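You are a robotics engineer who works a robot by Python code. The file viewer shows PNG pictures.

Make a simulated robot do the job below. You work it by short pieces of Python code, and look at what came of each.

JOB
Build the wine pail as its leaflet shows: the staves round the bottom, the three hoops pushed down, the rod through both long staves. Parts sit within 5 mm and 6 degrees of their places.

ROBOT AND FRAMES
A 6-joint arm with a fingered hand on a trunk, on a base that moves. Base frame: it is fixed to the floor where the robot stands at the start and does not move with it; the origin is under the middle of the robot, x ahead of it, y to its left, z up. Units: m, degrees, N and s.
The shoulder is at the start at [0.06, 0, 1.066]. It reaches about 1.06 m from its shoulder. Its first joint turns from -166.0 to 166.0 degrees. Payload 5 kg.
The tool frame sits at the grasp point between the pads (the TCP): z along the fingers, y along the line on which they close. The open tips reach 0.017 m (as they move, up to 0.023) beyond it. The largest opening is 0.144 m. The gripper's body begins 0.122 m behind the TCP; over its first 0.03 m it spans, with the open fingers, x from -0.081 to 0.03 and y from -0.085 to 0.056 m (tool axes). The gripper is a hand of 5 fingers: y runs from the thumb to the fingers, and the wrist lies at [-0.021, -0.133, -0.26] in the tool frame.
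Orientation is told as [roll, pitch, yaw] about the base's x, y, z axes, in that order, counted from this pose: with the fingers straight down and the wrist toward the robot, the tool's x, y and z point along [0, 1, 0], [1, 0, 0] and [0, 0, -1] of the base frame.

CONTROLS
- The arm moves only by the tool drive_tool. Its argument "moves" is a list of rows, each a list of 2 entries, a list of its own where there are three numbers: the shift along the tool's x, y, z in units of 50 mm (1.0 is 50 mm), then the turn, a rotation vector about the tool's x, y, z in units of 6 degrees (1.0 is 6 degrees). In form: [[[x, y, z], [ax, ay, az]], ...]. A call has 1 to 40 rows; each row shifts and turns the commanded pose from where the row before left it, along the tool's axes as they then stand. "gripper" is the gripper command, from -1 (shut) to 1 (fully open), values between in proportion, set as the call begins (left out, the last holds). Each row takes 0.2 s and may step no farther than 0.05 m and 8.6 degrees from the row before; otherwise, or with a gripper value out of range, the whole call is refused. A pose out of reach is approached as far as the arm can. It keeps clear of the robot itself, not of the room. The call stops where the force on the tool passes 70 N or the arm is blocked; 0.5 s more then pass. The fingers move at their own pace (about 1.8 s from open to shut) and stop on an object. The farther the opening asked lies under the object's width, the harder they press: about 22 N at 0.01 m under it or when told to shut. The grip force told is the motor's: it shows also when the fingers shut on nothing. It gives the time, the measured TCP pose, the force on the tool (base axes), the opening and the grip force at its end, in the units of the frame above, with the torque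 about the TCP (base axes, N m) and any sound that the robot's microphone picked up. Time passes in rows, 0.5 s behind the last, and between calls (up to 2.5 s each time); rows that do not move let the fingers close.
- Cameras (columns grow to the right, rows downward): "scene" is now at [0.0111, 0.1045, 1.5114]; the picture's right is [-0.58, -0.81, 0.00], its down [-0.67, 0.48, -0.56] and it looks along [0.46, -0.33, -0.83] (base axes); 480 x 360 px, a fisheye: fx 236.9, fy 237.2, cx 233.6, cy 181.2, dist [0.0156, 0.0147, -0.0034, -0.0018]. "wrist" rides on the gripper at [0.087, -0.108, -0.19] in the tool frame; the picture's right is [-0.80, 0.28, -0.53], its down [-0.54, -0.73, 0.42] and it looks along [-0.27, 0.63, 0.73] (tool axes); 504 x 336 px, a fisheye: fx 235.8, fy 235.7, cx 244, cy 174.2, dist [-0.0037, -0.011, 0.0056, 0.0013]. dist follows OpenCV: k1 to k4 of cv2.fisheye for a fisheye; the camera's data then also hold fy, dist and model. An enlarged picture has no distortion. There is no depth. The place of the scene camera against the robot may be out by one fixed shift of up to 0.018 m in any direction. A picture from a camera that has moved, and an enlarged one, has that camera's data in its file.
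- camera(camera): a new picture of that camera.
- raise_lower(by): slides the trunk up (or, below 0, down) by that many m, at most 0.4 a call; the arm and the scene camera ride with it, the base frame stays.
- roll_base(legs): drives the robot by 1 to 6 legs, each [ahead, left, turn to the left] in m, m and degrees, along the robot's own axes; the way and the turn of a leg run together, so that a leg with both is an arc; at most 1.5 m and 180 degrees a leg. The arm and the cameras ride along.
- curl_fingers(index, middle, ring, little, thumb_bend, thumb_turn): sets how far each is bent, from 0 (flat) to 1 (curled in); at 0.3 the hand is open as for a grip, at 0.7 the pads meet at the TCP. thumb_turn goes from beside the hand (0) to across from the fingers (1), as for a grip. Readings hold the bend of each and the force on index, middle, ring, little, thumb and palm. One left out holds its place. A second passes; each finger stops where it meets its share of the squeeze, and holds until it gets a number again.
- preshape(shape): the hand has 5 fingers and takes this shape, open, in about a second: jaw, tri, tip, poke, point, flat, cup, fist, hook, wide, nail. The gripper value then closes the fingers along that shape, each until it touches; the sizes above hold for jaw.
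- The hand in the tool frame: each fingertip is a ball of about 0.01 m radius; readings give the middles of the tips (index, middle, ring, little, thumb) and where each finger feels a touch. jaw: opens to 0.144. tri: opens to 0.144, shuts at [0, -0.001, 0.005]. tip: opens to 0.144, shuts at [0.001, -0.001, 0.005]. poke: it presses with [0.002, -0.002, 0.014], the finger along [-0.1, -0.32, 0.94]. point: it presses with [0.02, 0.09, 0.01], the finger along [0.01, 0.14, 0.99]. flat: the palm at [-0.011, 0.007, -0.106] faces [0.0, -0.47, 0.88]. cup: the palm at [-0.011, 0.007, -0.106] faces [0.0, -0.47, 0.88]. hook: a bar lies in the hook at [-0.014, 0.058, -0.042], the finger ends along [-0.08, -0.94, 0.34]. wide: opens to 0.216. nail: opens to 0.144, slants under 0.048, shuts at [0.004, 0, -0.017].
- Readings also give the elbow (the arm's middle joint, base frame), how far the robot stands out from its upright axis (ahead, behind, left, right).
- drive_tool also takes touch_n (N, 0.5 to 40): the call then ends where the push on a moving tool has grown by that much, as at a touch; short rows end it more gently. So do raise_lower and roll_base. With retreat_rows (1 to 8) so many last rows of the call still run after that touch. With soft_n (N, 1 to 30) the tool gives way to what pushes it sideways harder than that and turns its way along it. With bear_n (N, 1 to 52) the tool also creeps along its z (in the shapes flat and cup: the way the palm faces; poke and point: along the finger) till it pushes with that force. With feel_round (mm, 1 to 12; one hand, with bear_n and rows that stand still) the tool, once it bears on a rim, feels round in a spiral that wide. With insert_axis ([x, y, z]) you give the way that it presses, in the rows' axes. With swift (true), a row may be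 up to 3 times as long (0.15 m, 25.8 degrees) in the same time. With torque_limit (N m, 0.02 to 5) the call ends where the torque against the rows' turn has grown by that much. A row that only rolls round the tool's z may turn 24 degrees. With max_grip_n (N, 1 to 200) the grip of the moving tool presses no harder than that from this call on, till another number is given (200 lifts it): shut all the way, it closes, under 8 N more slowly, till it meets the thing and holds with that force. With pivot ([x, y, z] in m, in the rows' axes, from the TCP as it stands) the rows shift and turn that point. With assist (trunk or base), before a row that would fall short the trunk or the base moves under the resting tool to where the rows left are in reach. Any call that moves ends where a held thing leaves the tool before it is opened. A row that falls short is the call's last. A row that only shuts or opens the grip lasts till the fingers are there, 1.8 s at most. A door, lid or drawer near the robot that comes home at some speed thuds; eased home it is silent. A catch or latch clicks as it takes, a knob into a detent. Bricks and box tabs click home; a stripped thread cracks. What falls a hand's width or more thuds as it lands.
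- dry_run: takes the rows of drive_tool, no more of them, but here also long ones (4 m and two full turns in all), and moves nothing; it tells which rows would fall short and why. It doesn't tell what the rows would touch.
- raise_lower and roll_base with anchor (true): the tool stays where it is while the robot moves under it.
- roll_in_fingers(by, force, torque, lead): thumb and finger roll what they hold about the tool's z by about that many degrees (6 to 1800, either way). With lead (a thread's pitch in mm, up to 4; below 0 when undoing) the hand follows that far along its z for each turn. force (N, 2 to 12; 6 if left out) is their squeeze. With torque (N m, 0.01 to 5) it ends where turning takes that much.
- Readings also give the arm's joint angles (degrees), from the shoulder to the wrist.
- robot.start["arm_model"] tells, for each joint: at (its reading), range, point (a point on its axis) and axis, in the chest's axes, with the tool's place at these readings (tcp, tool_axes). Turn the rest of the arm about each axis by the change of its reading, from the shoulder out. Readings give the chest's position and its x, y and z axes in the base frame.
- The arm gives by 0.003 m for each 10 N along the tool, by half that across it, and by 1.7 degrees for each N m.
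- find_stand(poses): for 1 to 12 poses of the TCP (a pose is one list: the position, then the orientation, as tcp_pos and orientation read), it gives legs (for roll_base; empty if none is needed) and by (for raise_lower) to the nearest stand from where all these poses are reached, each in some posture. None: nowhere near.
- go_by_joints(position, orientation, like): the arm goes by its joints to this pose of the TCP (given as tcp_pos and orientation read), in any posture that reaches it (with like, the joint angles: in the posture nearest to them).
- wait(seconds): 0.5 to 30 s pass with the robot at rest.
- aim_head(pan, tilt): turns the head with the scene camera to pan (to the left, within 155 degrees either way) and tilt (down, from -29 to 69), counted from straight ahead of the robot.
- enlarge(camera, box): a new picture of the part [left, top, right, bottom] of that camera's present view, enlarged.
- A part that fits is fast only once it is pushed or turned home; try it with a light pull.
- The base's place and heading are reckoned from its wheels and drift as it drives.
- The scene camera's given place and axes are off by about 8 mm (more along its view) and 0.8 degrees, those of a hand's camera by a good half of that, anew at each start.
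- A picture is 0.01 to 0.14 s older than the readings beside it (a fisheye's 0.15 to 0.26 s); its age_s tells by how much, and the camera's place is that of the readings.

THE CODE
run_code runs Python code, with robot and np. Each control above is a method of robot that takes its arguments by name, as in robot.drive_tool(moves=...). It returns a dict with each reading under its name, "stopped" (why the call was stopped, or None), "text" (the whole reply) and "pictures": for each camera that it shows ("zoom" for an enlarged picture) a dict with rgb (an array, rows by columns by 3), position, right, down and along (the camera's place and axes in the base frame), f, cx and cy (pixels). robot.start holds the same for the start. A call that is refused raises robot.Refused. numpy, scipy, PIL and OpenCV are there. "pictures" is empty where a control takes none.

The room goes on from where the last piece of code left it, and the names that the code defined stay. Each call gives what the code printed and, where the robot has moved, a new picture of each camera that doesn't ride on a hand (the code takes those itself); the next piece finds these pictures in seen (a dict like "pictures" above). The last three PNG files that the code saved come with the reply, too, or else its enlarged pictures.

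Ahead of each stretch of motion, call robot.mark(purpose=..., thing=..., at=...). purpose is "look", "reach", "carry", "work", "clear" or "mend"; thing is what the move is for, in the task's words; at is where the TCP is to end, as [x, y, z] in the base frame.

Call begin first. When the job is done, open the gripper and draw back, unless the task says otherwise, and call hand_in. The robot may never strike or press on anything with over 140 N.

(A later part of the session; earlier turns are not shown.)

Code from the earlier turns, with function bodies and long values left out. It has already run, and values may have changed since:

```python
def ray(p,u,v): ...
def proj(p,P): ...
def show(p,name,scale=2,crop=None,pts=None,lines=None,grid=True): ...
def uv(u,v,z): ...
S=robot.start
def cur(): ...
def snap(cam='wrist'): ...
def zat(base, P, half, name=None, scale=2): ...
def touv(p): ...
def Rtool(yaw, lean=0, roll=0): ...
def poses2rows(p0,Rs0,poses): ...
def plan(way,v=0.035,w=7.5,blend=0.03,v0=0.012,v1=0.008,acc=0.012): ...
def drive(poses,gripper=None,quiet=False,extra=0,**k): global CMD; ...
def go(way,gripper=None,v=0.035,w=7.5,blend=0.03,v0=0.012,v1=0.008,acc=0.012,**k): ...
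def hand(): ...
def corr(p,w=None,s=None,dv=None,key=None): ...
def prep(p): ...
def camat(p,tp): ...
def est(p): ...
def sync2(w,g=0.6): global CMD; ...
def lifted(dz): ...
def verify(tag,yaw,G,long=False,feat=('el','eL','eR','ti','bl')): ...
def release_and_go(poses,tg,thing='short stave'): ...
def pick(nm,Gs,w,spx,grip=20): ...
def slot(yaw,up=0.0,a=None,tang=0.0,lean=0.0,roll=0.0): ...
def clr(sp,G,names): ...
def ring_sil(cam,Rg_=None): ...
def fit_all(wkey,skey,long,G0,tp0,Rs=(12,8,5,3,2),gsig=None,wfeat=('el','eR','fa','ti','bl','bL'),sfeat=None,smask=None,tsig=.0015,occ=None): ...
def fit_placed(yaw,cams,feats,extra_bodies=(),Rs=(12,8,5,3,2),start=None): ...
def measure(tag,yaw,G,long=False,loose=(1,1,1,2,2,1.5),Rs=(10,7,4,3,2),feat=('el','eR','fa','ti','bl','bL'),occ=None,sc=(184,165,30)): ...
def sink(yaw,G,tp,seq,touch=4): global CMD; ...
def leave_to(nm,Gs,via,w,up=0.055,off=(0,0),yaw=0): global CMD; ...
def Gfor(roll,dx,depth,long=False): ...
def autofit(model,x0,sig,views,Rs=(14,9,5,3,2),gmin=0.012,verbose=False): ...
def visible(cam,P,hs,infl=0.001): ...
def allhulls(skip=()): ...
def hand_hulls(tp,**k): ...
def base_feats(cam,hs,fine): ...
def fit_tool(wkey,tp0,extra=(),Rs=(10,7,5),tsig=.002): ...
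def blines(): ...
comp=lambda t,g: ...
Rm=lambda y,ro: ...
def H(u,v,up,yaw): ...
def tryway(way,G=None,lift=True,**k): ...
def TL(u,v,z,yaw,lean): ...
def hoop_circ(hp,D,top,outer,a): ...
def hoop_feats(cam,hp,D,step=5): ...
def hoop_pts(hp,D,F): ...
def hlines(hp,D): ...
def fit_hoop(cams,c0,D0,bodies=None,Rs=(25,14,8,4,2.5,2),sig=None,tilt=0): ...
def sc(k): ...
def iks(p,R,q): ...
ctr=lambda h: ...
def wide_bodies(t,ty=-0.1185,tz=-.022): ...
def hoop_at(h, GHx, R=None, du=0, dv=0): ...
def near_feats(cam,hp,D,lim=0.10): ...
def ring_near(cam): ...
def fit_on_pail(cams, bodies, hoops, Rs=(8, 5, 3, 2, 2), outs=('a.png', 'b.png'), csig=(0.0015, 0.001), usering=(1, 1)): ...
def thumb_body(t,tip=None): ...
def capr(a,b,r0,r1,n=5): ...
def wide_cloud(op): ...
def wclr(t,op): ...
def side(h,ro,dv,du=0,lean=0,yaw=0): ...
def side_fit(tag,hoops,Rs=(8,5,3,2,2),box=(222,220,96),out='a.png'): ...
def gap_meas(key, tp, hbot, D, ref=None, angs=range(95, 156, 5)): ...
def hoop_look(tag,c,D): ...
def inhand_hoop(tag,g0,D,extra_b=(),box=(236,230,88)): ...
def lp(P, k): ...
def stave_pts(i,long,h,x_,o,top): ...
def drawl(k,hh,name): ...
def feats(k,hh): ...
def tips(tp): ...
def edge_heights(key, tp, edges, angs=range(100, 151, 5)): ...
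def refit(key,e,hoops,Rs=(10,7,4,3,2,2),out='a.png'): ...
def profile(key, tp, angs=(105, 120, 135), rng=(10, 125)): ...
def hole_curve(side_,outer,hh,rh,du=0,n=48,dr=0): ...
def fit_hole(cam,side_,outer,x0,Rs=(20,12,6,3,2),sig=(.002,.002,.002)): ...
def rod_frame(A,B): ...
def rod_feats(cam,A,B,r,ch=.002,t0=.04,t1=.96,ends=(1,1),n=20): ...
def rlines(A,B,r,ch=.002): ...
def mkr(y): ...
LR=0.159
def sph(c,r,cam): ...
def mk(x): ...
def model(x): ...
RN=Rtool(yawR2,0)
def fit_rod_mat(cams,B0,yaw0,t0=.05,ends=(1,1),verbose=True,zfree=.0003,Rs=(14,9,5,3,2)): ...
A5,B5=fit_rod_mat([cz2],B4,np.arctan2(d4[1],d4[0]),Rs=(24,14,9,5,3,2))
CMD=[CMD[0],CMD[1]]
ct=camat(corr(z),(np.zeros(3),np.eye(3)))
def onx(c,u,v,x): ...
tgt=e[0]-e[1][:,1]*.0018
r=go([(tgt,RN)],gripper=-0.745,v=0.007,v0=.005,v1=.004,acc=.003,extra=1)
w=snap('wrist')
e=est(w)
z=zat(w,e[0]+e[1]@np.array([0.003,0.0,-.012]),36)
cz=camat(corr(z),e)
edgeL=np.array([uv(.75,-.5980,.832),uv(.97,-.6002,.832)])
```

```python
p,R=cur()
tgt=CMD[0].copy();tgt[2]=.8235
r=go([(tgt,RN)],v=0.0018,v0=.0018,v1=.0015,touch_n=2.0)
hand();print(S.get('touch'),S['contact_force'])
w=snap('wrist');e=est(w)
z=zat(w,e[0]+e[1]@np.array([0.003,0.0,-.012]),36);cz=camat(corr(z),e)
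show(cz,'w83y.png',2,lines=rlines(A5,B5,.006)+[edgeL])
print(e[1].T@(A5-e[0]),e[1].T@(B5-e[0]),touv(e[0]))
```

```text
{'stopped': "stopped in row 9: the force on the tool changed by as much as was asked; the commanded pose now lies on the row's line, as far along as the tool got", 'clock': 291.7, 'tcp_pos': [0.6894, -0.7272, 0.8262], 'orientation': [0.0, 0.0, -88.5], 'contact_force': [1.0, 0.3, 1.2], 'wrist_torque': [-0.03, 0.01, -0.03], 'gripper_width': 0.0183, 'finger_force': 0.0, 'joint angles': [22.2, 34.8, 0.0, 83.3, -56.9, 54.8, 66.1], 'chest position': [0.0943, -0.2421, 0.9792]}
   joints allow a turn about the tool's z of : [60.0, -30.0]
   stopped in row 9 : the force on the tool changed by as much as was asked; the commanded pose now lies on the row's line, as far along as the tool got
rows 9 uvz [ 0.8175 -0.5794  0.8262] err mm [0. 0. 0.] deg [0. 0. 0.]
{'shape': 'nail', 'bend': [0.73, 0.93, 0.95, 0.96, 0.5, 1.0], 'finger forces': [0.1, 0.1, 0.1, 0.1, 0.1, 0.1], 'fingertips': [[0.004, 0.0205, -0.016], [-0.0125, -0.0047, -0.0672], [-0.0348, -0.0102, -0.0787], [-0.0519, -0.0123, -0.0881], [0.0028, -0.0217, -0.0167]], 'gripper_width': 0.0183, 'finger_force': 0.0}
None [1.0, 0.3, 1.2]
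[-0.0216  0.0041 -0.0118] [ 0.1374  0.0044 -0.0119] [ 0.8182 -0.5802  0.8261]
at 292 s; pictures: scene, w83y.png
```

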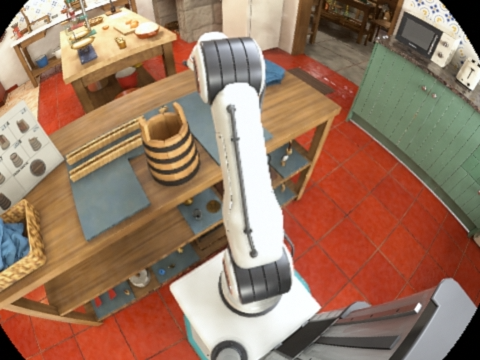

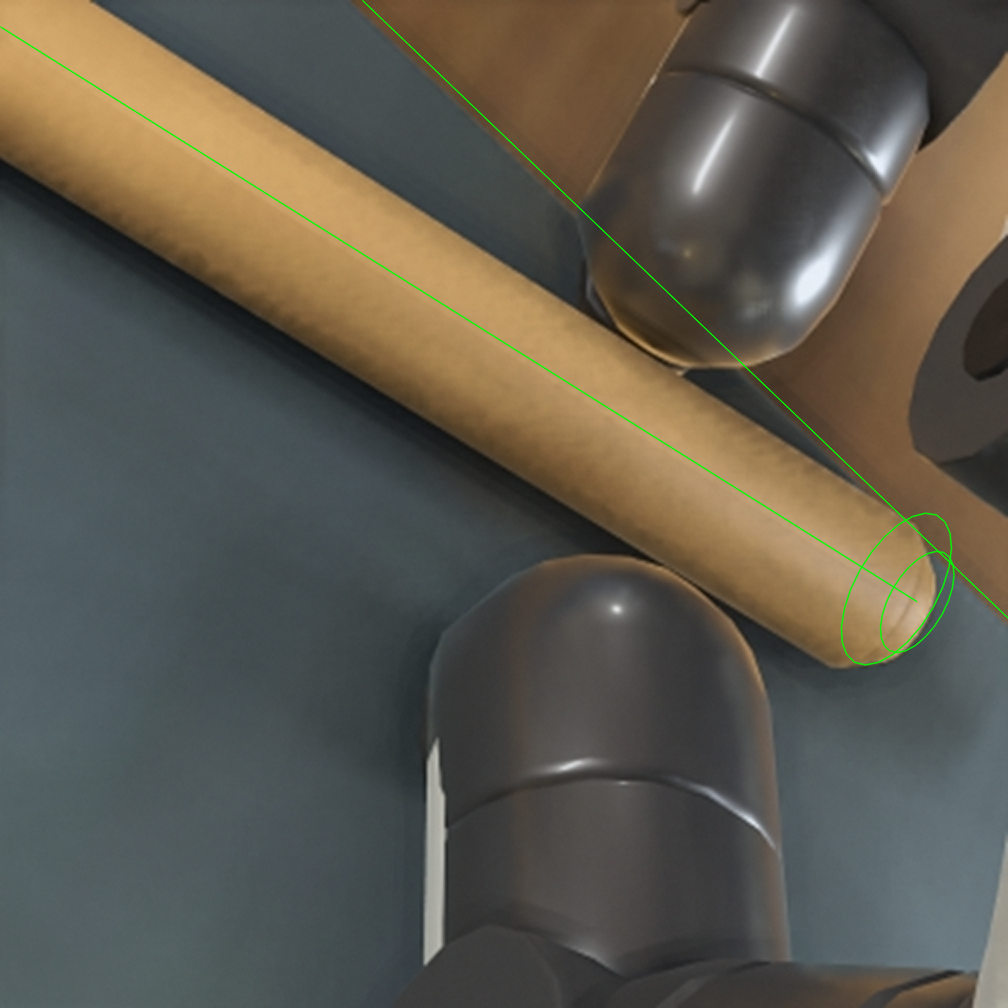

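```python
r=drive([],extra=3,bear_n=3)
hand();print(S.get('touch'),S['contact_force'])
r=drive([],gripper=-1,extra=7,bear_n=3,max_grip_n=5)
hand();print(S.get('touch'),S['contact_force'])
w=snap('wrist');e=est(w)
z=zat(w,e[0]+e[1]@np.array([0.003,0.0,-.012]),36);cz=camat(corr(z),e)
show(cz,'w84y.png',2,lines=rlines(A5,B5,.006)+[edgeL])
show(camat(corr(w),e),'w84.png',2,lines=rlines(A5,B5,.006)+[edgeL])
```

```text
{'stopped': None, 'clock': 292.5, 'tcp_pos': [0.6876, -0.7286, 0.8271], 'orientation': [0.1, -0.1, -88.7], 'contact_force': [-0.1, -0.5, 3.7], 'wrist_torque': [-0.05, -0.04, -0.02], 'gripper_width': 0.0184, 'finger_force': 0.0, 'joint angles': [22.2, 34.9, 0.0, 83.4, -57.1, 54.6, 66.4], 'chest position': [0.0941, -0.242, 0.9793]}
   mean force : [-0.25, -0.54, 2.04]
   touch : [[0.009, 0.0134, -0.0058], None, None, None, None]
   joints allow a turn about the tool's z of : [60.0, -30.0]
rows 3 uvz [ 0.816  -0.5812  0.8271] err mm [0. 0. 0.] deg [0. 0. 0.]
{'shape': 'nail', 'bend': [0.73, 0.93, 0.95, 0.96, 0.51, 1.0], 'finger forces': [3.6, 0.0, 0.0, 0.0, 0.0, 0.1], 'fingertips': [[0.0035, 0.0196, -0.0161], [-0.0125, -0.0047, -0.0672], [-0.0348, -0.0102, -0.0787], [-0.0519, -0.0123, -0.0881], [0.0028, -0.0217, -0.0167]], 'gripper_width': 0.0184, 'finger_force': 0.0}
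[[0.009, 0.0134, -0.0058], None, None, None, None] [-0.1, -0.5, 3.7]
{'stopped': None, 'clock': 294.5, 'tcp_pos': [0.6889, -0.7272, 0.8254], 'orientation': [0.0, 0.0, -88.6], 'contact_force': [1.0, -0.7, 2.8], 'wrist_torque': [-0.01, 0.0, 0.02], 'gripper_width': 0.0077, 'finger_force': 5.2, 'joint angles': [22.2, 34.9, 0.0, 83.5, -57.0, 54.6, 66.4], 'chest position': [0.0942, -0.242, 0.9792]}
   mean force : [-0.16, -0.71, 2.58]
   touch : [[0.0064, 0.0051, -0.011], None, None, None, [0.0025, -0.0065, -0.0153]]
   joints allow a turn about the tool's z of : [60.0, -30.0]
rows 7 uvz [ 0.817  -0.5795  0.8254] err mm [0. 0. 0.] deg [0. 0. 0.]
{'shape': 'nail', 'bend': [0.74, 0.99, 1.0, 1.0, 0.53, 1.0], 'finger forces': [4.9, 0.0, 0.1, 0.0, 3.5, 0.0], 'fingertips': [[0.0042, 0.0125, -0.0181], [-0.0119, -0.0043, -0.08], [-0.0359, -0.0089, -0.091], [-0.0517, -0.0087, -0.0978], [0.003, -0.0142, -0.0189]], 'gripper_width': 0.0077, 'finger_force': 5.2}
[[0.0064, 0.0051, -0.011], None, None, None, [0.0025, -0.0065, -0.0153]] [1.0, -0.7, 2.8]
at 295 s; pictures: scene, w84y.png, w84.png
```

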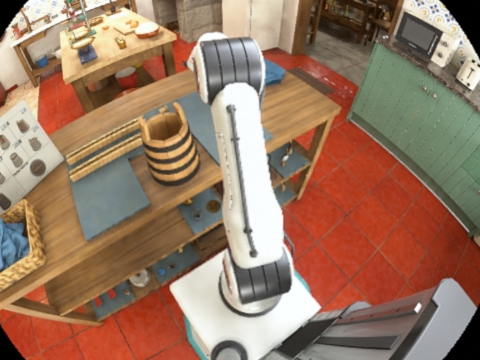

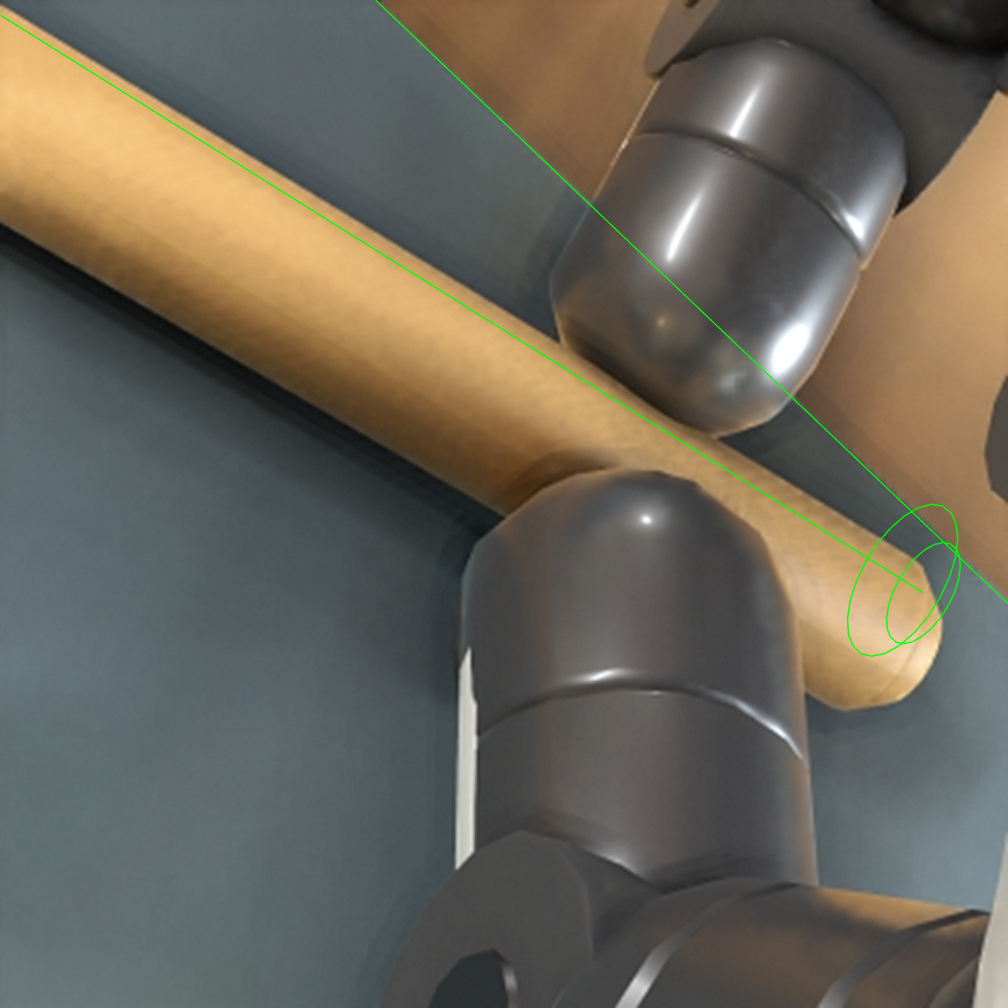

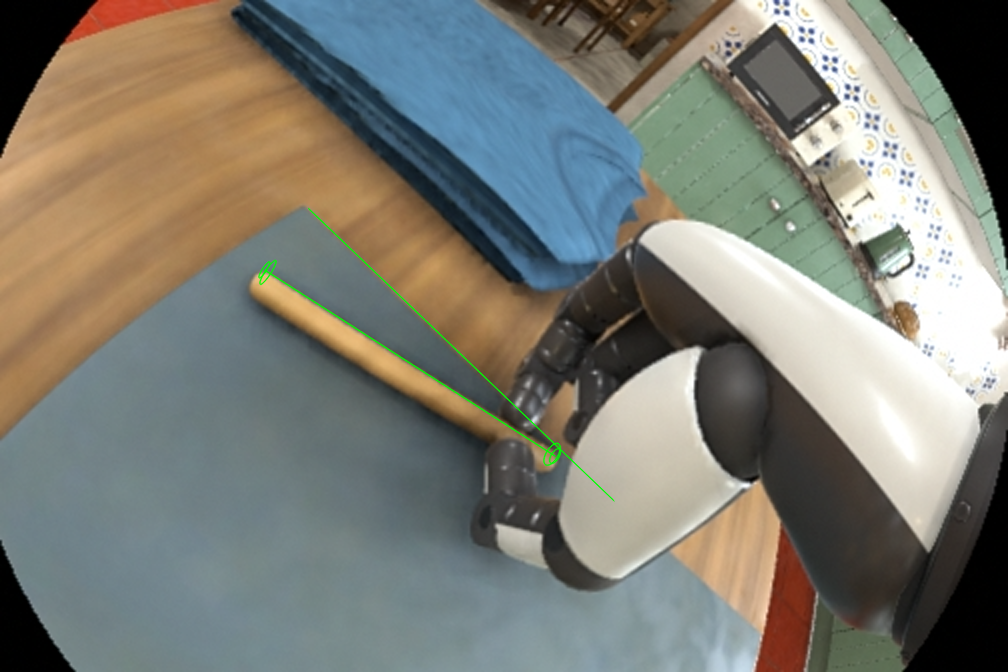

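```python
tgt=CMD[0]+[0,0,.012]
robot.mark(purpose='carry',thing='rod',at=[round(float(x),4) for x in tgt])
r=drive([lifted(.004),lifted(.012)],extra=0)
hand();print(S.get('touch'),S['contact_force'])
def toolframe(z):return camat(corr(z),(np.zeros(3),np.eye(3)))
def fit_rod_hand(ct,B0,A0,t0=.3,ends=(0,1),Rs=(20,14,9,5,3,2),sig=(.003,.01,.01,.01,.01)):
    # rod in the tool frame; params: tip xyz, and y,z of the axis at x=0.003
    img=prep(ct)
    def ab(x):
        Bq=x[:3];Gq=np.array([.003,x[3],x[4]]);d=(Bq-Gq)/np.linalg.norm(Bq-Gq);return Bq-d*LR,Bq
    def model(x):
        A_,B_=ab(x);P,T=rod_feats(ct,A_,B_,.006,t0=t0,t1=.96,ends=ends,n=30);return [(ct,P,T,np.ones(len(P),bool))]
    x0=np.r_[B0,A0[1:]]
    x,_=autofit(model,x0,np.array(sig),[img],Rs=Rs,verbose=True)
    return ab(x)
w=snap('wrist');e=est(w)
z2=zat(w,e[0]+e[1]@np.array([0.06,0.0,-.012]),90);ct=toolframe(z2)
At,Bt=np.array([-.0212,-.0003,-.0125]),np.array([.1378,-.004,-.0125])
show(ct,'w85b.png',2,lines=rlines(At,Bt,.006))
```

```text
{'stopped': None, 'clock': 295.3, 'tcp_pos': [0.6886, -0.7282, 0.8364], 'orientation': [0.0, 0.0, -88.6], 'contact_force': [-0.6, -0.1, -0.7], 'wrist_torque': [0.03, -0.02, -0.01], 'gripper_width': 0.0073, 'finger_force': 5.3, 'joint angles': [22.2, 34.1, 0.0, 83.1, -56.6, 55.6, 65.0], 'chest position': [0.0943, -0.2421, 0.9792]}
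   touch : [[0.0046, 0.0045, -0.0139], None, None, None, [0.0028, -0.0049, -0.0153]]
   joints allow a turn about the tool's z of : [60.0, -40.0]
rows 2 uvz [ 0.8169 -0.5806  0.8364] err mm [-0.3 -1.  -1. ] deg [0. 0. 0.]
{'shape': 'nail', 'bend': [0.74, 0.99, 1.0, 1.0, 0.54, 1.0], 'finger forces': [2.5, 0.0, 0.0, 0.1, 2.4, 0.0], 'fingertips': [[0.0042, 0.0125, -0.0181], [-0.0119, -0.0043, -0.08], [-0.0349, -0.0078, -0.0894], [-0.0517, -0.0087, -0.0978], [0.003, -0.0142, -0.0189]], 'gripper_width': 0.0073, 'finger_force': 5.3}
[[0.0046, 0.0045, -0.0139], None, None, None, [0.0028, -0.0049, -0.0153]] [-0.6, -0.1, -0.7]
at 295 s; pictures: scene, w85b.png
```

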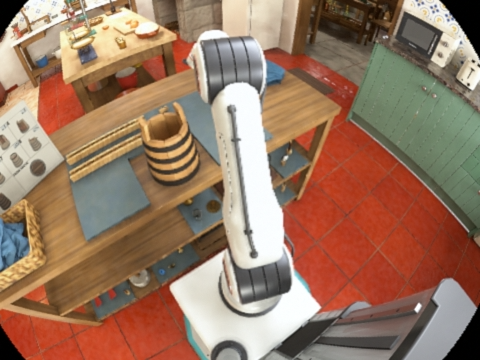

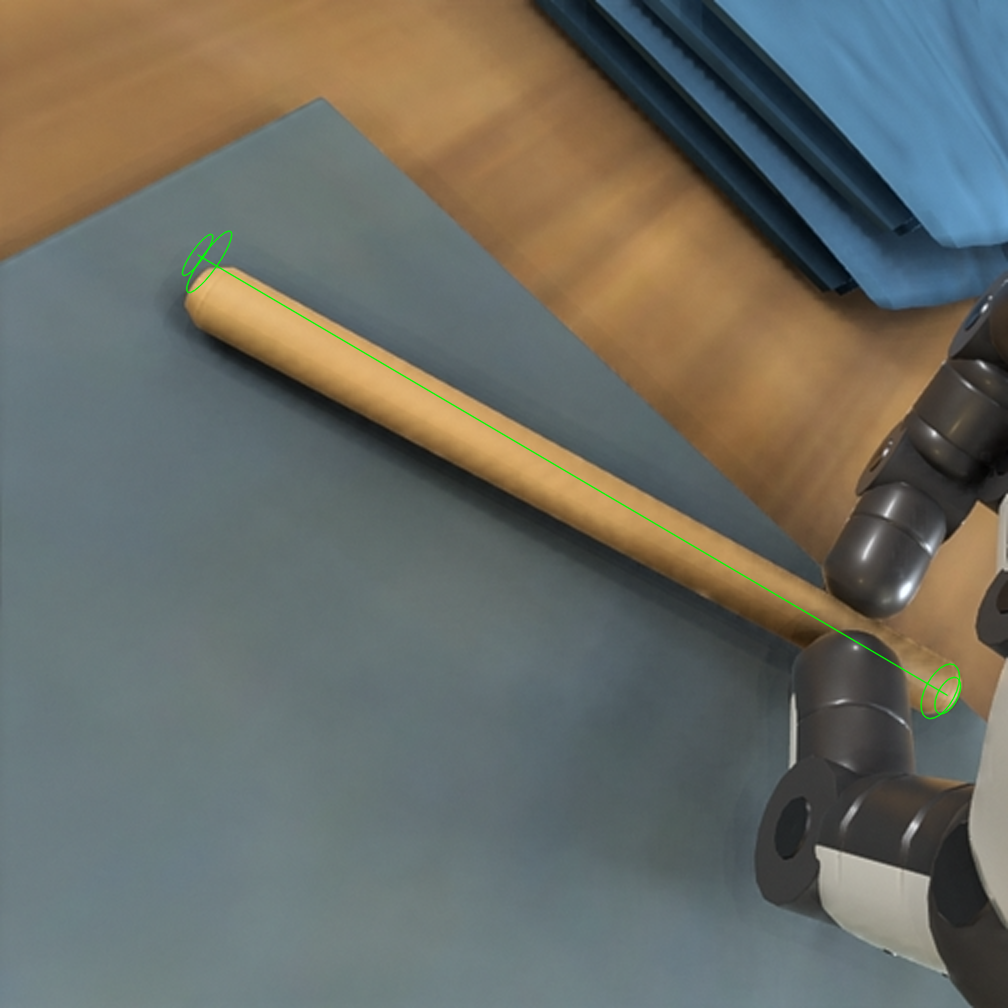

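```python
A6,B6=fit_rod_hand(ct,np.array([.1378,-.004,-.003]),np.array([.003,-.0003,-.0125]),t0=.3,sig=(.001,.01,.01,.001,.001))
print(A6,B6,touv(e[0]+e[1]@B6),touv(e[0]+e[1]@A6))
show(ct,'w85b.png',2,lines=rlines(A6,B6,.006))
z=zat(w,e[0]+e[1]@np.array([0.003,0.0,-.012]),30);ctz=toolframe(z)
show(ctz,'w85y.png',2,lines=rlines(A6,B6,.006))
z=zat(w,e[0]+e[1]@B6,30);ctz=toolframe(z)
show(ctz,'w85x.png',2,lines=rlines(A6,B6,.006))
```

```text
edge pts 67 median |r| px 0.04 inliers 1.00
[-0.021  -0.0008 -0.0144] [ 0.1373 -0.0018  0.0004] [ 0.9511 -0.5485  0.8356] [ 0.7968 -0.584   0.8504]
at 295 s; pictures: w85b.png, w85y.png, w85x.png
```

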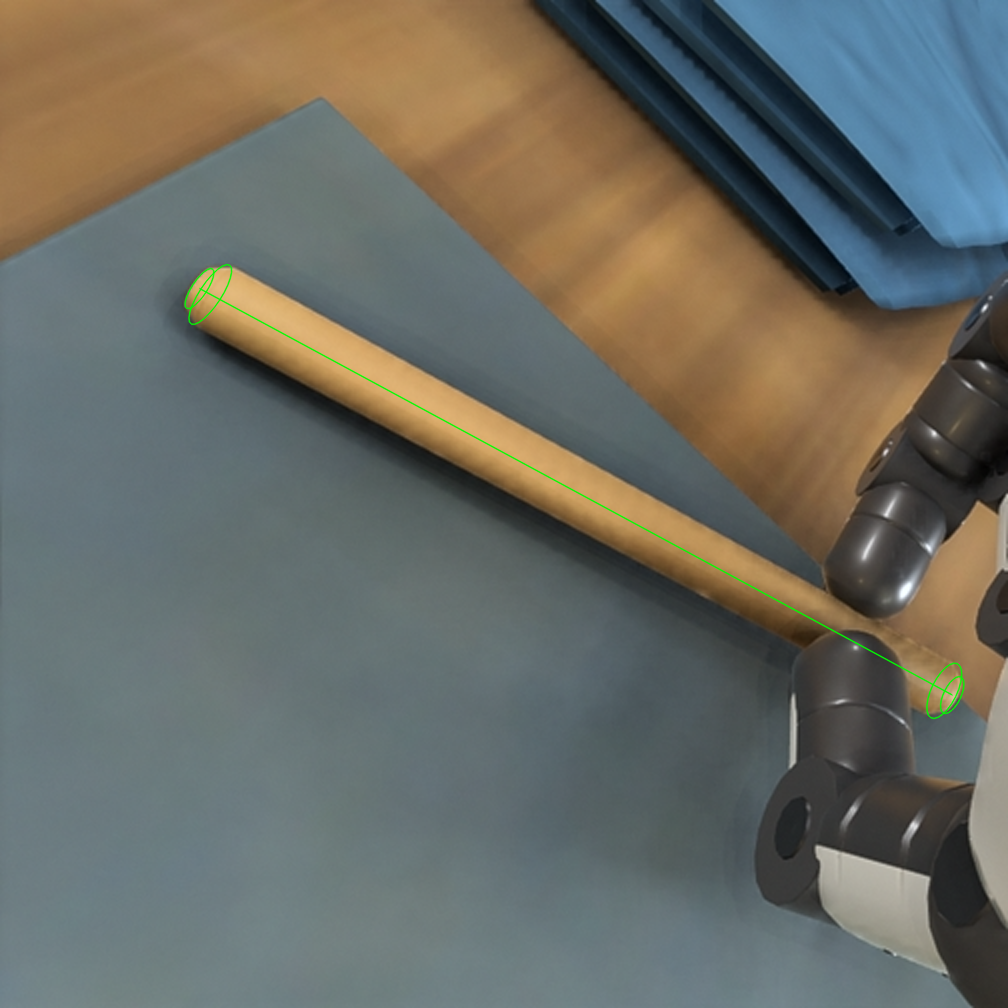

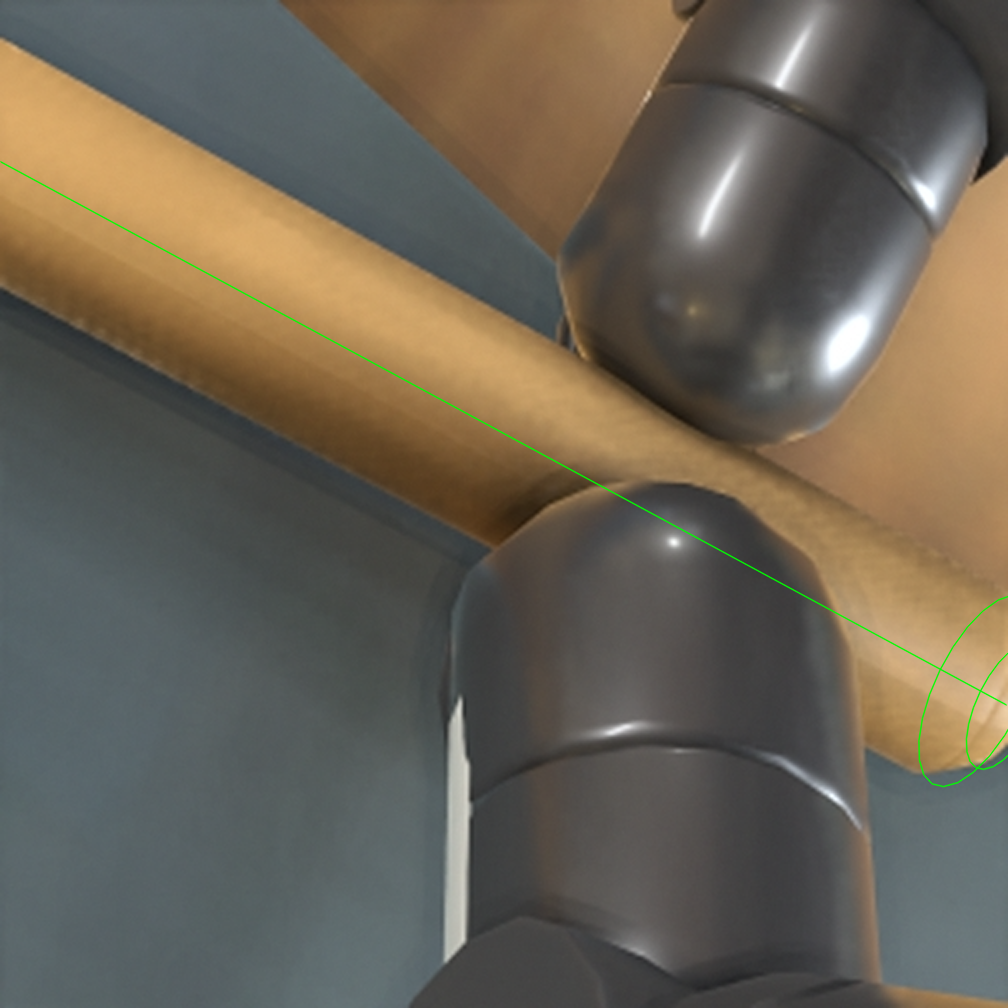

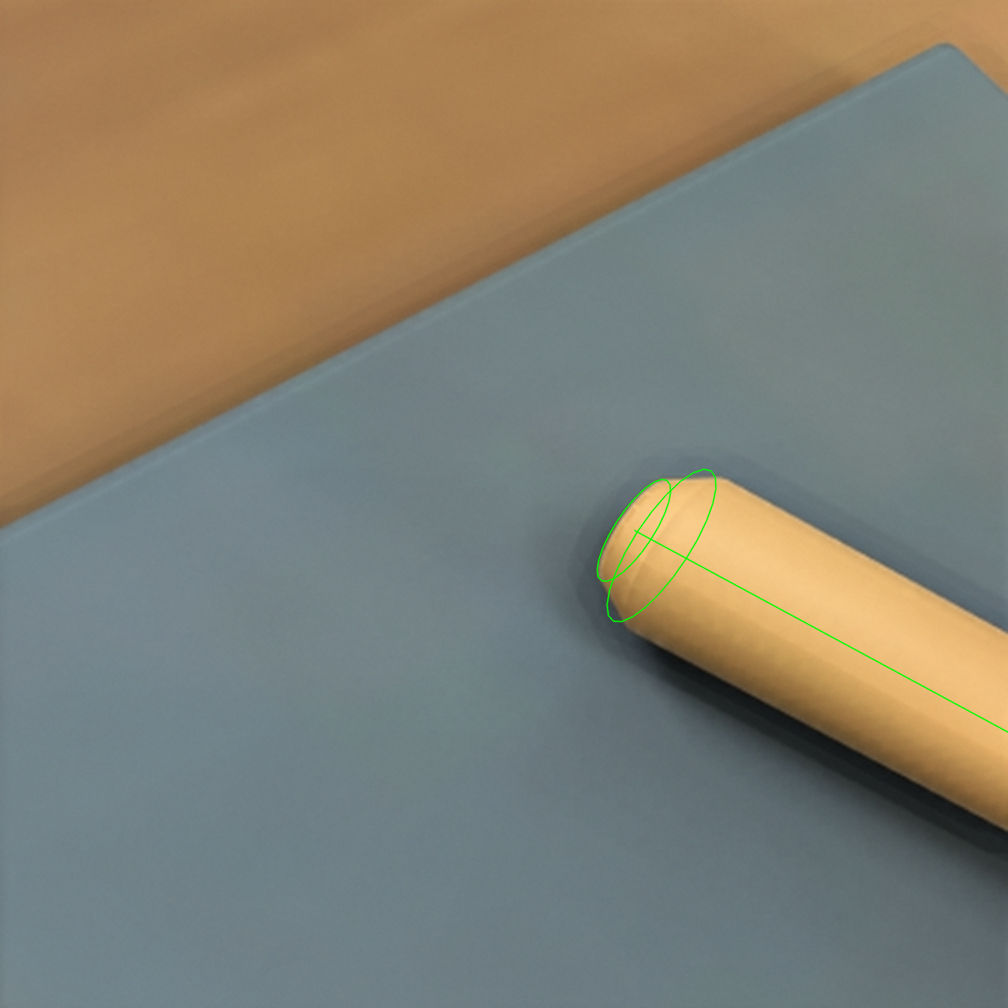

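```python
r=drive([],gripper=-1,extra=5,max_grip_n=18)
hand();print(S.get('touch'),S['contact_force'])
w=snap('wrist');e=est(w)
z2=zat(w,e[0]+e[1]@np.array([0.06,0.0,-.012]),90);ct=toolframe(z2)
A7,B7=fit_rod_hand(ct,B6,np.array([.003,-.0005,-.0122]),t0=.3,sig=(.001,.01,.01,.001,.001))
print(A7,B7,touv(e[0]+e[1]@B7),touv(e[0]+e[1]@A7))
show(ct,'w86b.png',2,lines=rlines(A7,B7,.006))
z=zat(w,e[0]+e[1]@np.array([0.003,0.0,-.012]),30);ctz=toolframe(z)
show(ctz,'w86y.png',2,lines=rlines(A7,B7,.006))
```

```text
{'stopped': None, 'clock': 296.4, 'tcp_pos': [0.6885, -0.7283, 0.8366], 'orientation': [-0.1, 0.0, -88.6], 'contact_force': [0.5, -0.7, 0.0], 'wrist_torque': [-0.04, -0.04, -0.01], 'gripper_width': 0.0073, 'finger_force': 5.3, 'joint angles': [22.2, 34.1, 0.0, 83.1, -56.6, 55.7, 64.9], 'chest position': [0.0943, -0.2421, 0.9792]}
   mean force : [0.11, -0.03, -0.12]
   touch : [[0.0038, 0.0053, -0.0141], None, None, None, [0.0024, -0.0051, -0.0148]]
   joints allow a turn about the tool's z of : [60.0, -40.0]
rows 5 uvz [ 0.8168 -0.5807  0.8366] err mm [-0.4 -1.1 -0.8] deg [-0.0024  0.1     0.    ]
{'shape': 'nail', 'bend': [0.74, 0.96, 0.98, 0.99, 0.54, 1.0], 'finger forces': [2.5, 0.1, 0.0, 0.0, 2.5, 0.0], 'fingertips': [[0.0042, 0.0125, -0.0181], [-0.0117, -0.0051, -0.0739], [-0.0347, -0.0092, -0.0855], [-0.0511, -0.01, -0.0931], [0.003, -0.0142, -0.0189]], 'gripper_width': 0.0073, 'finger_force': 5.3}
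[[0.0038, 0.0053, -0.0141], None, None, None, [0.0024, -0.0051, -0.0148]] [0.5, -0.7, 0.0]
edge pts 67 median |r| px 0.01 inliers 1.00
[-0.021  -0.0007 -0.0141] [ 0.1373 -0.0022  0.0002] [ 0.9509 -0.5482  0.8358] [ 0.7968 -0.5842  0.8504]
at 296 s; pictures: scene, w86b.png, w86y.png
```

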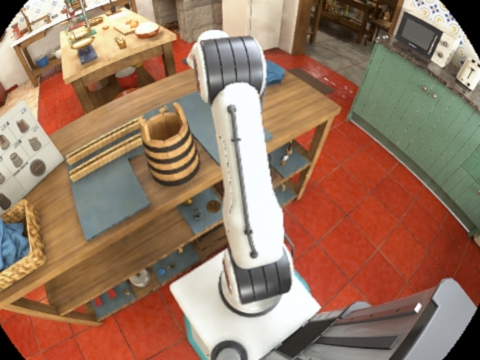

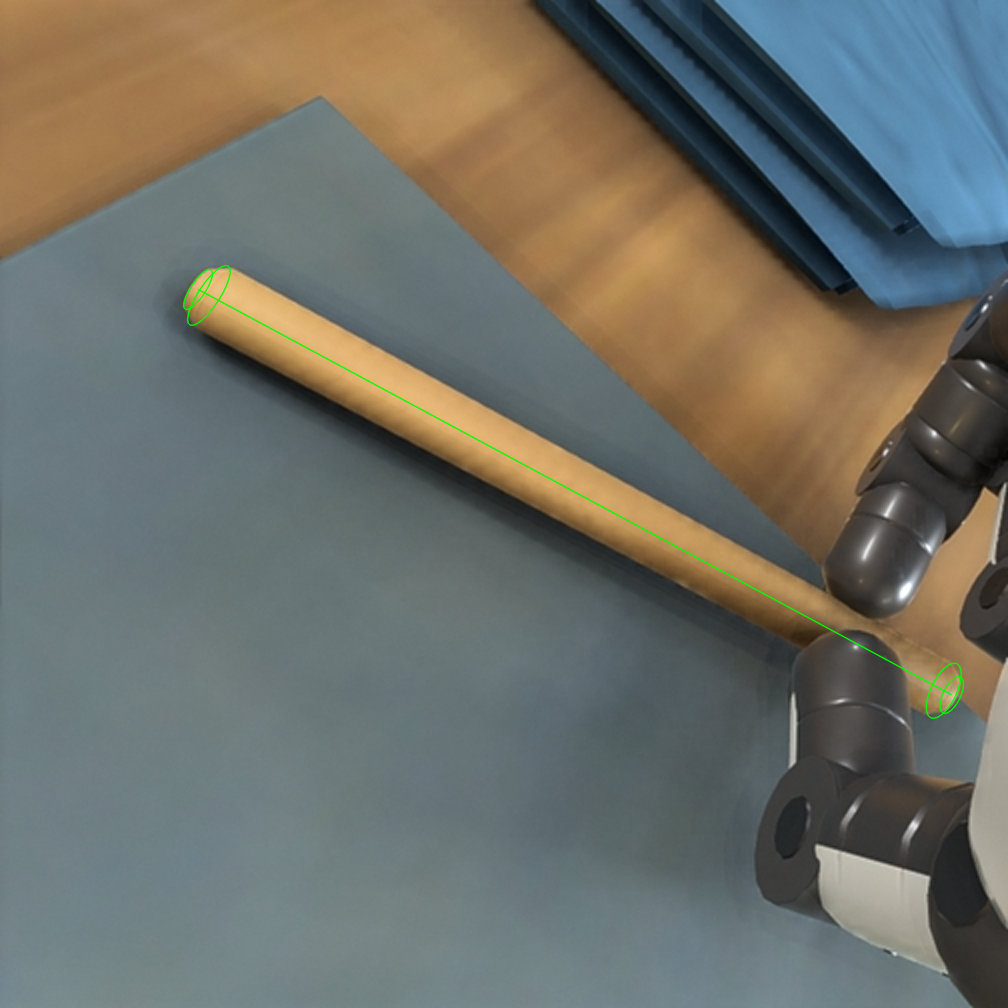

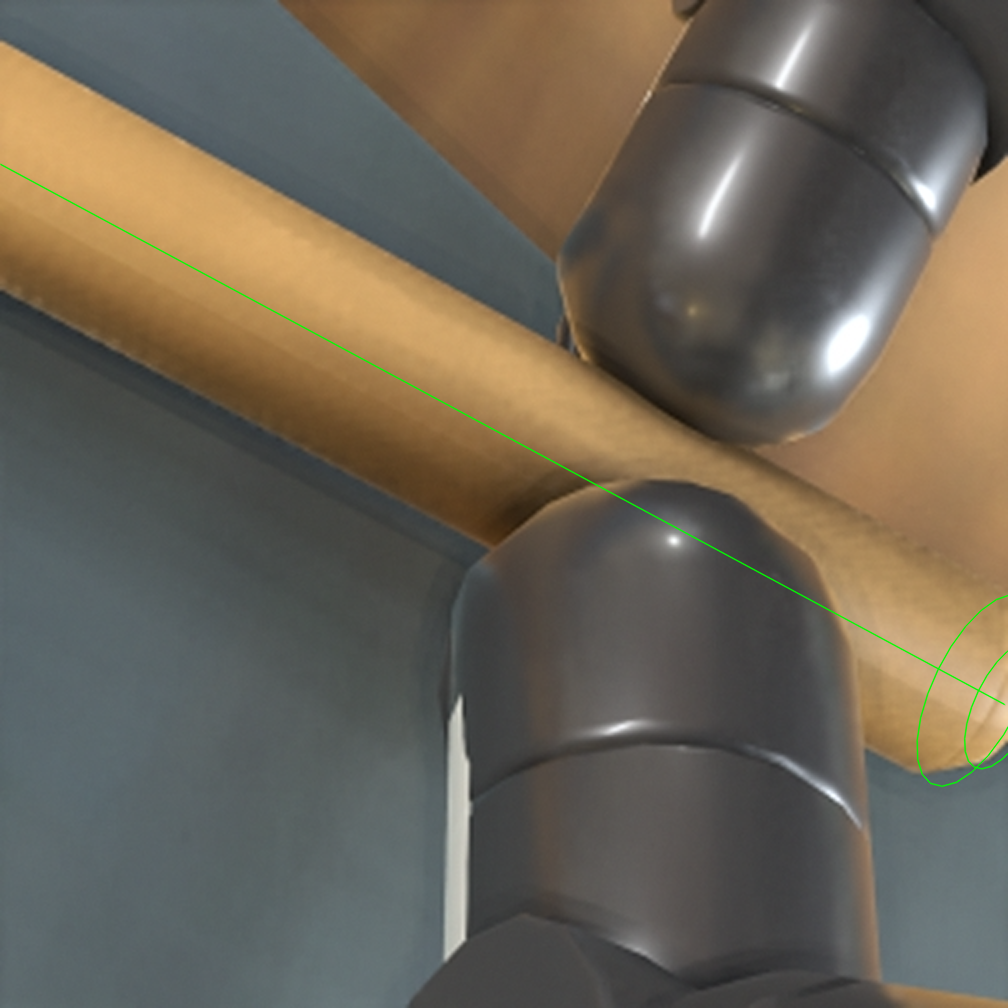

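```python
r=drive([],extra=6,max_grip_n=200)
hand();print(S.get('touch'),S['contact_force']);print(r['text'])
```

```text
{'stopped': None, 'clock': 297.8, 'tcp_pos': [0.6886, -0.7283, 0.8365], 'orientation': [-0.1, 0.0, -88.6], 'contact_force': [0.0, -0.4, 0.2], 'wrist_torque': [0.02, 0.0, -0.01], 'gripper_width': 0.0073, 'finger_force': 5.1, 'joint angles': [22.2, 34.1, 0.0, 83.1, -56.6, 55.7, 64.9], 'chest position': [0.0943, -0.2421, 0.9792]}
   mean force : [-0.2, 0.0, -0.07]
   touch : [[0.0045, 0.005, -0.0141], None, None, None, [0.0034, -0.0048, -0.0147]]
   joints allow a turn about the tool's z of : [60.0, -40.0]
rows 6 uvz [ 0.8169 -0.5807  0.8365] err mm [-0.3 -1.1 -0.9] deg [-0.0024  0.1     0.    ]
{'shape': 'nail', 'bend': [0.74, 0.96, 0.98, 0.99, 0.54, 1.0], 'finger forces': [2.5, 0.0, 0.0, 0.0, 2.3, 0.1], 'fingertips': [[0.0042, 0.0125, -0.0181], [-0.0132, -0.0062, -0.0726], [-0.0345, -0.0088, -0.0844], [-0.052, -0.0099, -0.0927], [0.003, -0.0142, -0.0189]], 'gripper_width': 0.0073, 'finger_force': 5.1}
[[0.0045, 0.005, -0.0141], None, None, None, [0.0034, -0.0048, -0.0147]] [0.0, -0.4, 0.2]
clock: 297.8
tcp_pos: [0.6886, -0.7283, 0.8365]
orientation: [-0.1, 0.0, -88.6]
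contact_force: [0.0, -0.4, 0.2]
mean force: [-0.2, 0.0, -0.07]
wrist_torque: [0.02, 0.0, -0.01]
gripper_width: 0.0073
finger_force: 5.1
shape: nail
bend: [0.74, 0.96, 0.98, 0.99, 0.54, 1.0]
finger forces: [2.5, 0.0, 0.0, 0.0, 2.3, 0.1]
fingertips: [[0.0042, 0.0125, -0.0181], [-0.0132, -0.0062, -0.0726], [-0.0345, -0.0088, -0.0844], [-0.052, -0.0099, -0.0927], [0.003, -0.0142, -0.0189]]
touch: [[0.0045, 0.005, -0.0141], -, -, -, [0.0034, -0.0048, -0.0147]]
joint angles: [22.2, 34.1, 0.0, 83.1, -56.6, 55.7, 64.9]
elbow: [0.3416, -0.3819, 1.25]
joints allow a turn about the tool's z of: [60.0, -40.0]
trunk travel left (down, up): [-0.389, 0.201]
robot x, y, heading: [0.0936, -0.2425, -11.6]
stands out: [0.755, 0.319, 0.319, 0.43]
chest position: [0.0943, -0.2421, 0.9792]
chest axes: [[0.98, -0.1989, -0.0013], [0.1989, 0.98, 0.0004], [0.0012, -0.0007, 1.0]]
head pan, tilt: [-35.8, 55.7]
at 298 s; pictures: scene
```

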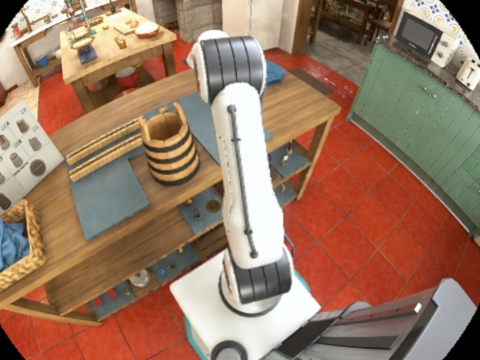

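```python
sync2(w)
RD=Rtool(-8,0)
PD=uv(.80,-.6265,.8315)
way=[(PD,RD)]
poses=plan([tuple(CMD)]+way,v=.006,w=5,v0=.002,v1=.002,acc=.0015)
print(len(poses))
rows=poses2rows(CMD[0],CMD[1],poses)
print(robot.dry_run(moves=rows)['text'])
print(robot.dry_run(moves=poses2rows(CMD[0],CMD[1],[(uv(.80,-.63,.843),Rtool(-10,0))]))['text'])
for p_,R_ in poses[::3]+[poses[-1]]:print(touv(p_),touv(p_+R_@B7))
```

```text
17
every row is in reach
fingertips at the last pose, as now bent (base frame): [[0.677, -0.77, 0.847], [0.653, -0.781, 0.903], [0.642, -0.8, 0.914], [0.636, -0.816, 0.923], [0.65, -0.763, 0.849]]
every row is in reach
fingertips at the last pose, as now bent (base frame): [[0.676, -0.774, 0.859], [0.651, -0.784, 0.915], [0.641, -0.803, 0.926], [0.633, -0.819, 0.935], [0.65, -0.766, 0.861]]
[ 0.8169 -0.5811  0.8366] [ 0.9494 -0.5453  0.8362]
[ 0.814  -0.5888  0.8357] [ 0.9367 -0.5272  0.8354]
[ 0.8104 -0.5984  0.8346] [ 0.914  -0.5083  0.8343]
[ 0.8068 -0.6081  0.8336] [ 0.8848 -0.495   0.8333]
[ 0.8033 -0.6177  0.8325] [ 0.8508 -0.4888  0.8323]
[ 0.8004 -0.6254  0.8316] [ 0.8211 -0.4897  0.8314]
[ 0.8    -0.6265  0.8315] [ 0.8169 -0.4902  0.8313]
at 298 s; pictures: scene
```

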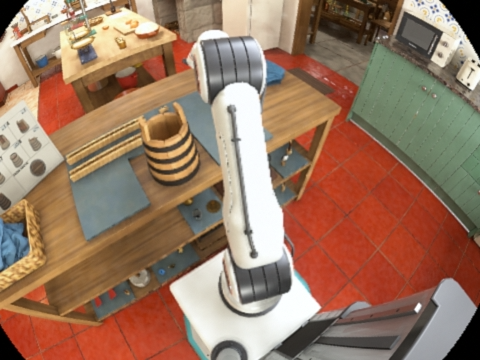

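```python
robot.mark(purpose='mend',thing='rod',at=[round(float(x),4) for x in PD])
r=drive(poses)
hand();print(S.get('touch'),S['contact_force'])
w=snap('wrist');e=est(w)
z2=zat(w,e[0]+e[1]@np.array([0.06,0.0,-.012]),90);ct=toolframe(z2)
show(ct,'w88b.png',2,lines=rlines(A7,B7,.006))
show(w,'w88.png',2)
```

```text
{'stopped': None, 'clock': 301.7, 'tcp_pos': [0.6629, -0.7704, 0.8319], 'orientation': [0.3, -0.2, -19.5], 'contact_force': [-0.4, 0.2, 0.1], 'wrist_torque': [0.01, 0.0, 0.04], 'gripper_width': 0.0037, 'finger_force': 16.1, 'joint angles': [41.1, 35.4, 0.0, 82.0, 24.3, 41.2, -67.7], 'chest position': [0.0941, -0.2425, 0.9792]}
   touch : [[0.002, 0.0049, -0.0099], None, None, None, [-0.0005, -0.0051, -0.0112]]
   joints allow a turn about the tool's z of : [10.0, -60.0]
rows 17 uvz [ 0.7999 -0.627   0.8319] err mm [-0.1763 -0.4441  0.4   ] deg [ 0.2168 -0.2881 -0.2995]
{'shape': 'nail', 'bend': [0.74, 0.98, 1.0, 1.0, 0.55, 1.0], 'finger forces': [12.7, 0.0, 0.0, 0.0, 13.2, 0.0], 'fingertips': [[0.0057, 0.0125, -0.0168], [-0.0118, -0.0045, -0.078], [-0.0349, -0.0079, -0.0897], [-0.0518, -0.0088, -0.0965], [0.0027, -0.0125, -0.0183]], 'gripper_width': 0.0037, 'finger_force': 16.1}
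[[0.002, 0.0049, -0.0099], None, None, None, [-0.0005, -0.0051, -0.0112]] [-0.4, 0.2, 0.1]
at 302 s; pictures: scene, w88b.png, w88.png
```

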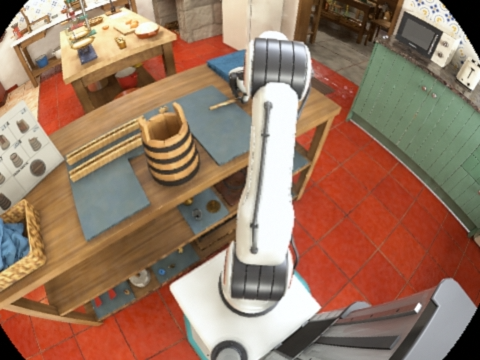

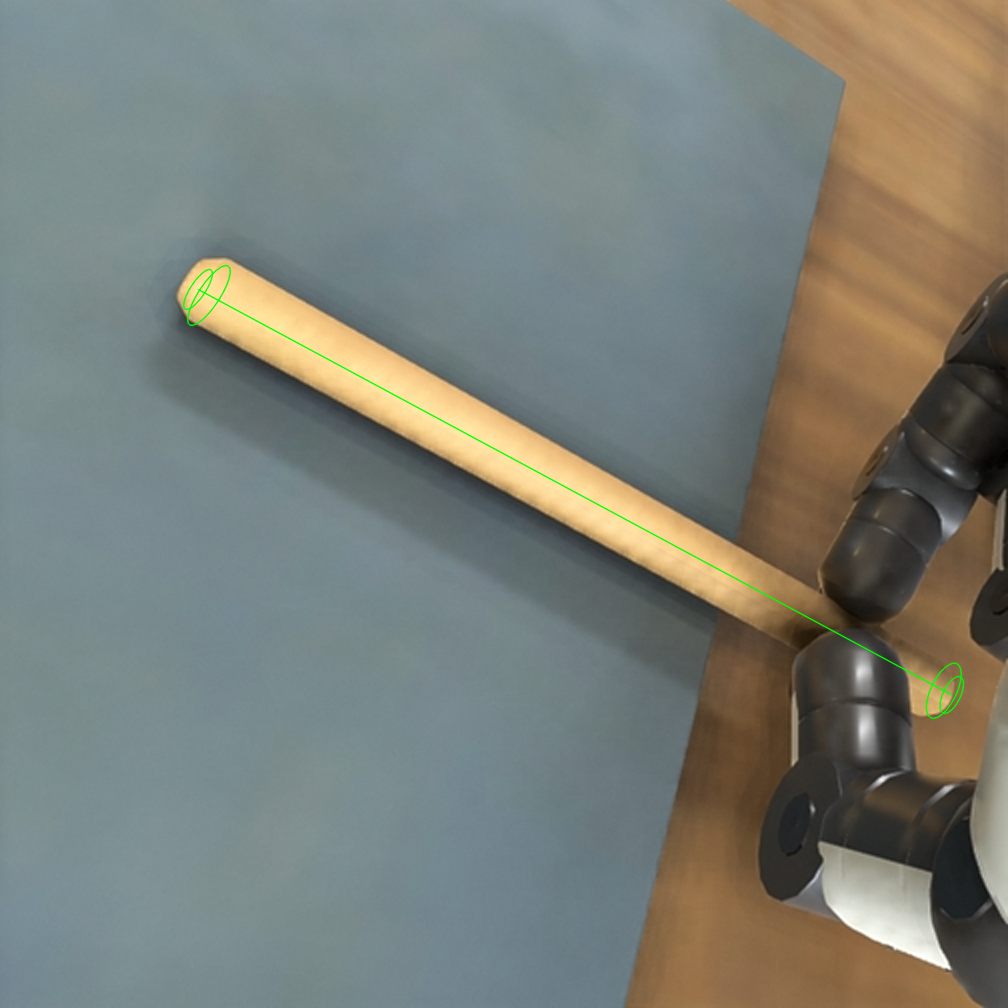

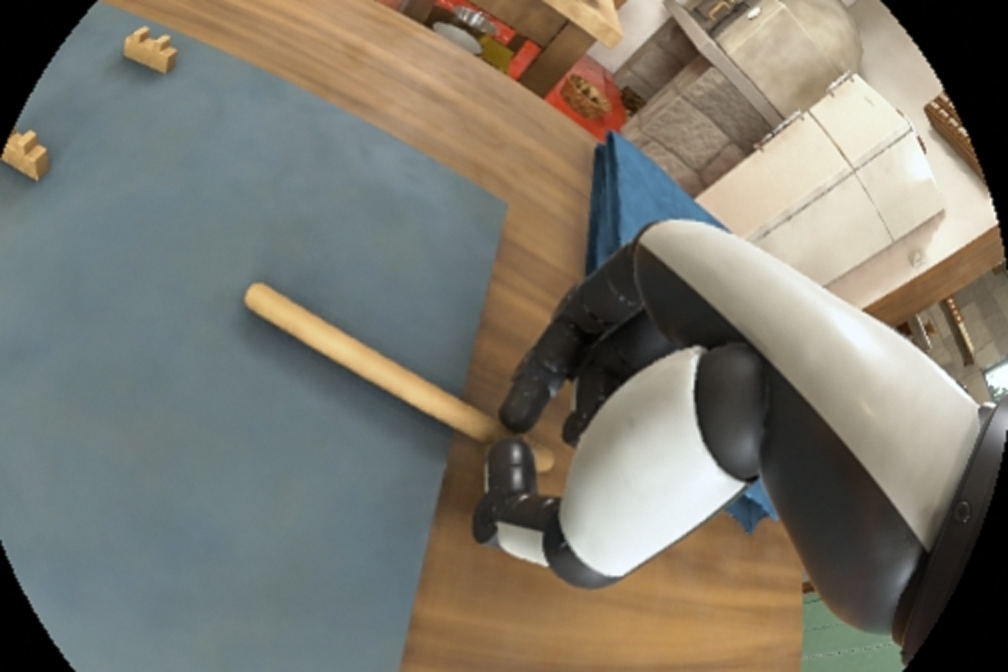

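```python
A8,B8=fit_rod_hand(ct,B7+[0,0,-.005],np.array([.003,-.0003,-.0112]),t0=.3,sig=(.002,.01,.01,.001,.001))
print(A8,B8,touv(e[0]+e[1]@B8),touv(e[0]+e[1]@A8))
tgt=CMD[0]+[0,0,.015]
robot.mark(purpose='carry',thing='rod',at=[round(float(x),4) for x in tgt])
r=drive([lifted(.003),lifted(.009),lifted(.015)],extra=1)
hand();print(S.get('touch'),S['contact_force'])
w=snap('wrist');e=est(w)
z2=zat(w,e[0]+e[1]@np.array([0.06,0.0,-.012]),90);ct=toolframe(z2)
show(ct,'w89b.png',2,lines=rlines(A8,B8,.006))
A9,B9=fit_rod_hand(ct,B8,np.array([.003,-.0003,-.0112]),t0=.3,sig=(.002,.01,.01,.001,.001),Rs=(30,20,14,9,5,3,2))
print(A9,B9,touv(e[0]+e[1]@B9),touv(e[0]+e[1]@A9))
```

```text
edge pts 67 median |r| px 0.01 inliers 1.00
[-0.0212 -0.0004 -0.0117] [ 0.1376 -0.0044 -0.0053] [ 0.8157 -0.4903  0.8369] [ 0.7968 -0.6481  0.8427]
{'stopped': None, 'clock': 302.9, 'tcp_pos': [0.6627, -0.7716, 0.846], 'orientation': [0.1, -0.2, -19.6], 'contact_force': [0.0, 0.7, -0.5], 'wrist_torque': [-0.03, 0.0, 0.0], 'gripper_width': 0.0037, 'finger_force': 22.1, 'joint angles': [41.1, 34.6, 0.0, 81.0, 22.4, 42.8, -66.4], 'chest position': [0.0941, -0.2424, 0.9792]}
   touch : [[0.0043, 0.0054, -0.0105], None, None, None, [0.0051, -0.005, -0.0112]]
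   joints allow a turn about the tool's z of : [20.0, -60.0]
rows 4 uvz [ 0.8    -0.6282  0.846 ] err mm [-0.3763 -1.6441 -0.5   ] deg [ 0.0279 -0.2219 -0.3998]
{'shape': 'nail', 'bend': [0.74, 1.0, 1.0, 1.0, 0.55, 1.0], 'finger forces': [17.8, 0.0, 0.0, 0.1, 20.2, 0.0], 'fingertips': [[0.0069, 0.0118, -0.0163], [-0.0126, -0.0033, -0.0832], [-0.0364, -0.0056, -0.0923], [-0.0524, -0.0083, -0.1003], [0.0027, -0.0125, -0.0183]], 'gripper_width': 0.0037, 'finger_force': 22.1}
[[0.0043, 0.0054, -0.0105], None, None, None, [0.0051, -0.005, -0.0112]] [0.0, 0.7, -0.5]
edge pts 67 median |r| px 0.01 inliers 1.00
[-0.0202  0.0013 -0.0125] [ 0.138  -0.0106 -0.003 ] [ 0.8098 -0.4897  0.8489] [ 0.7986 -0.6481  0.8583]
at 303 s; pictures: scene, w89b.png
```

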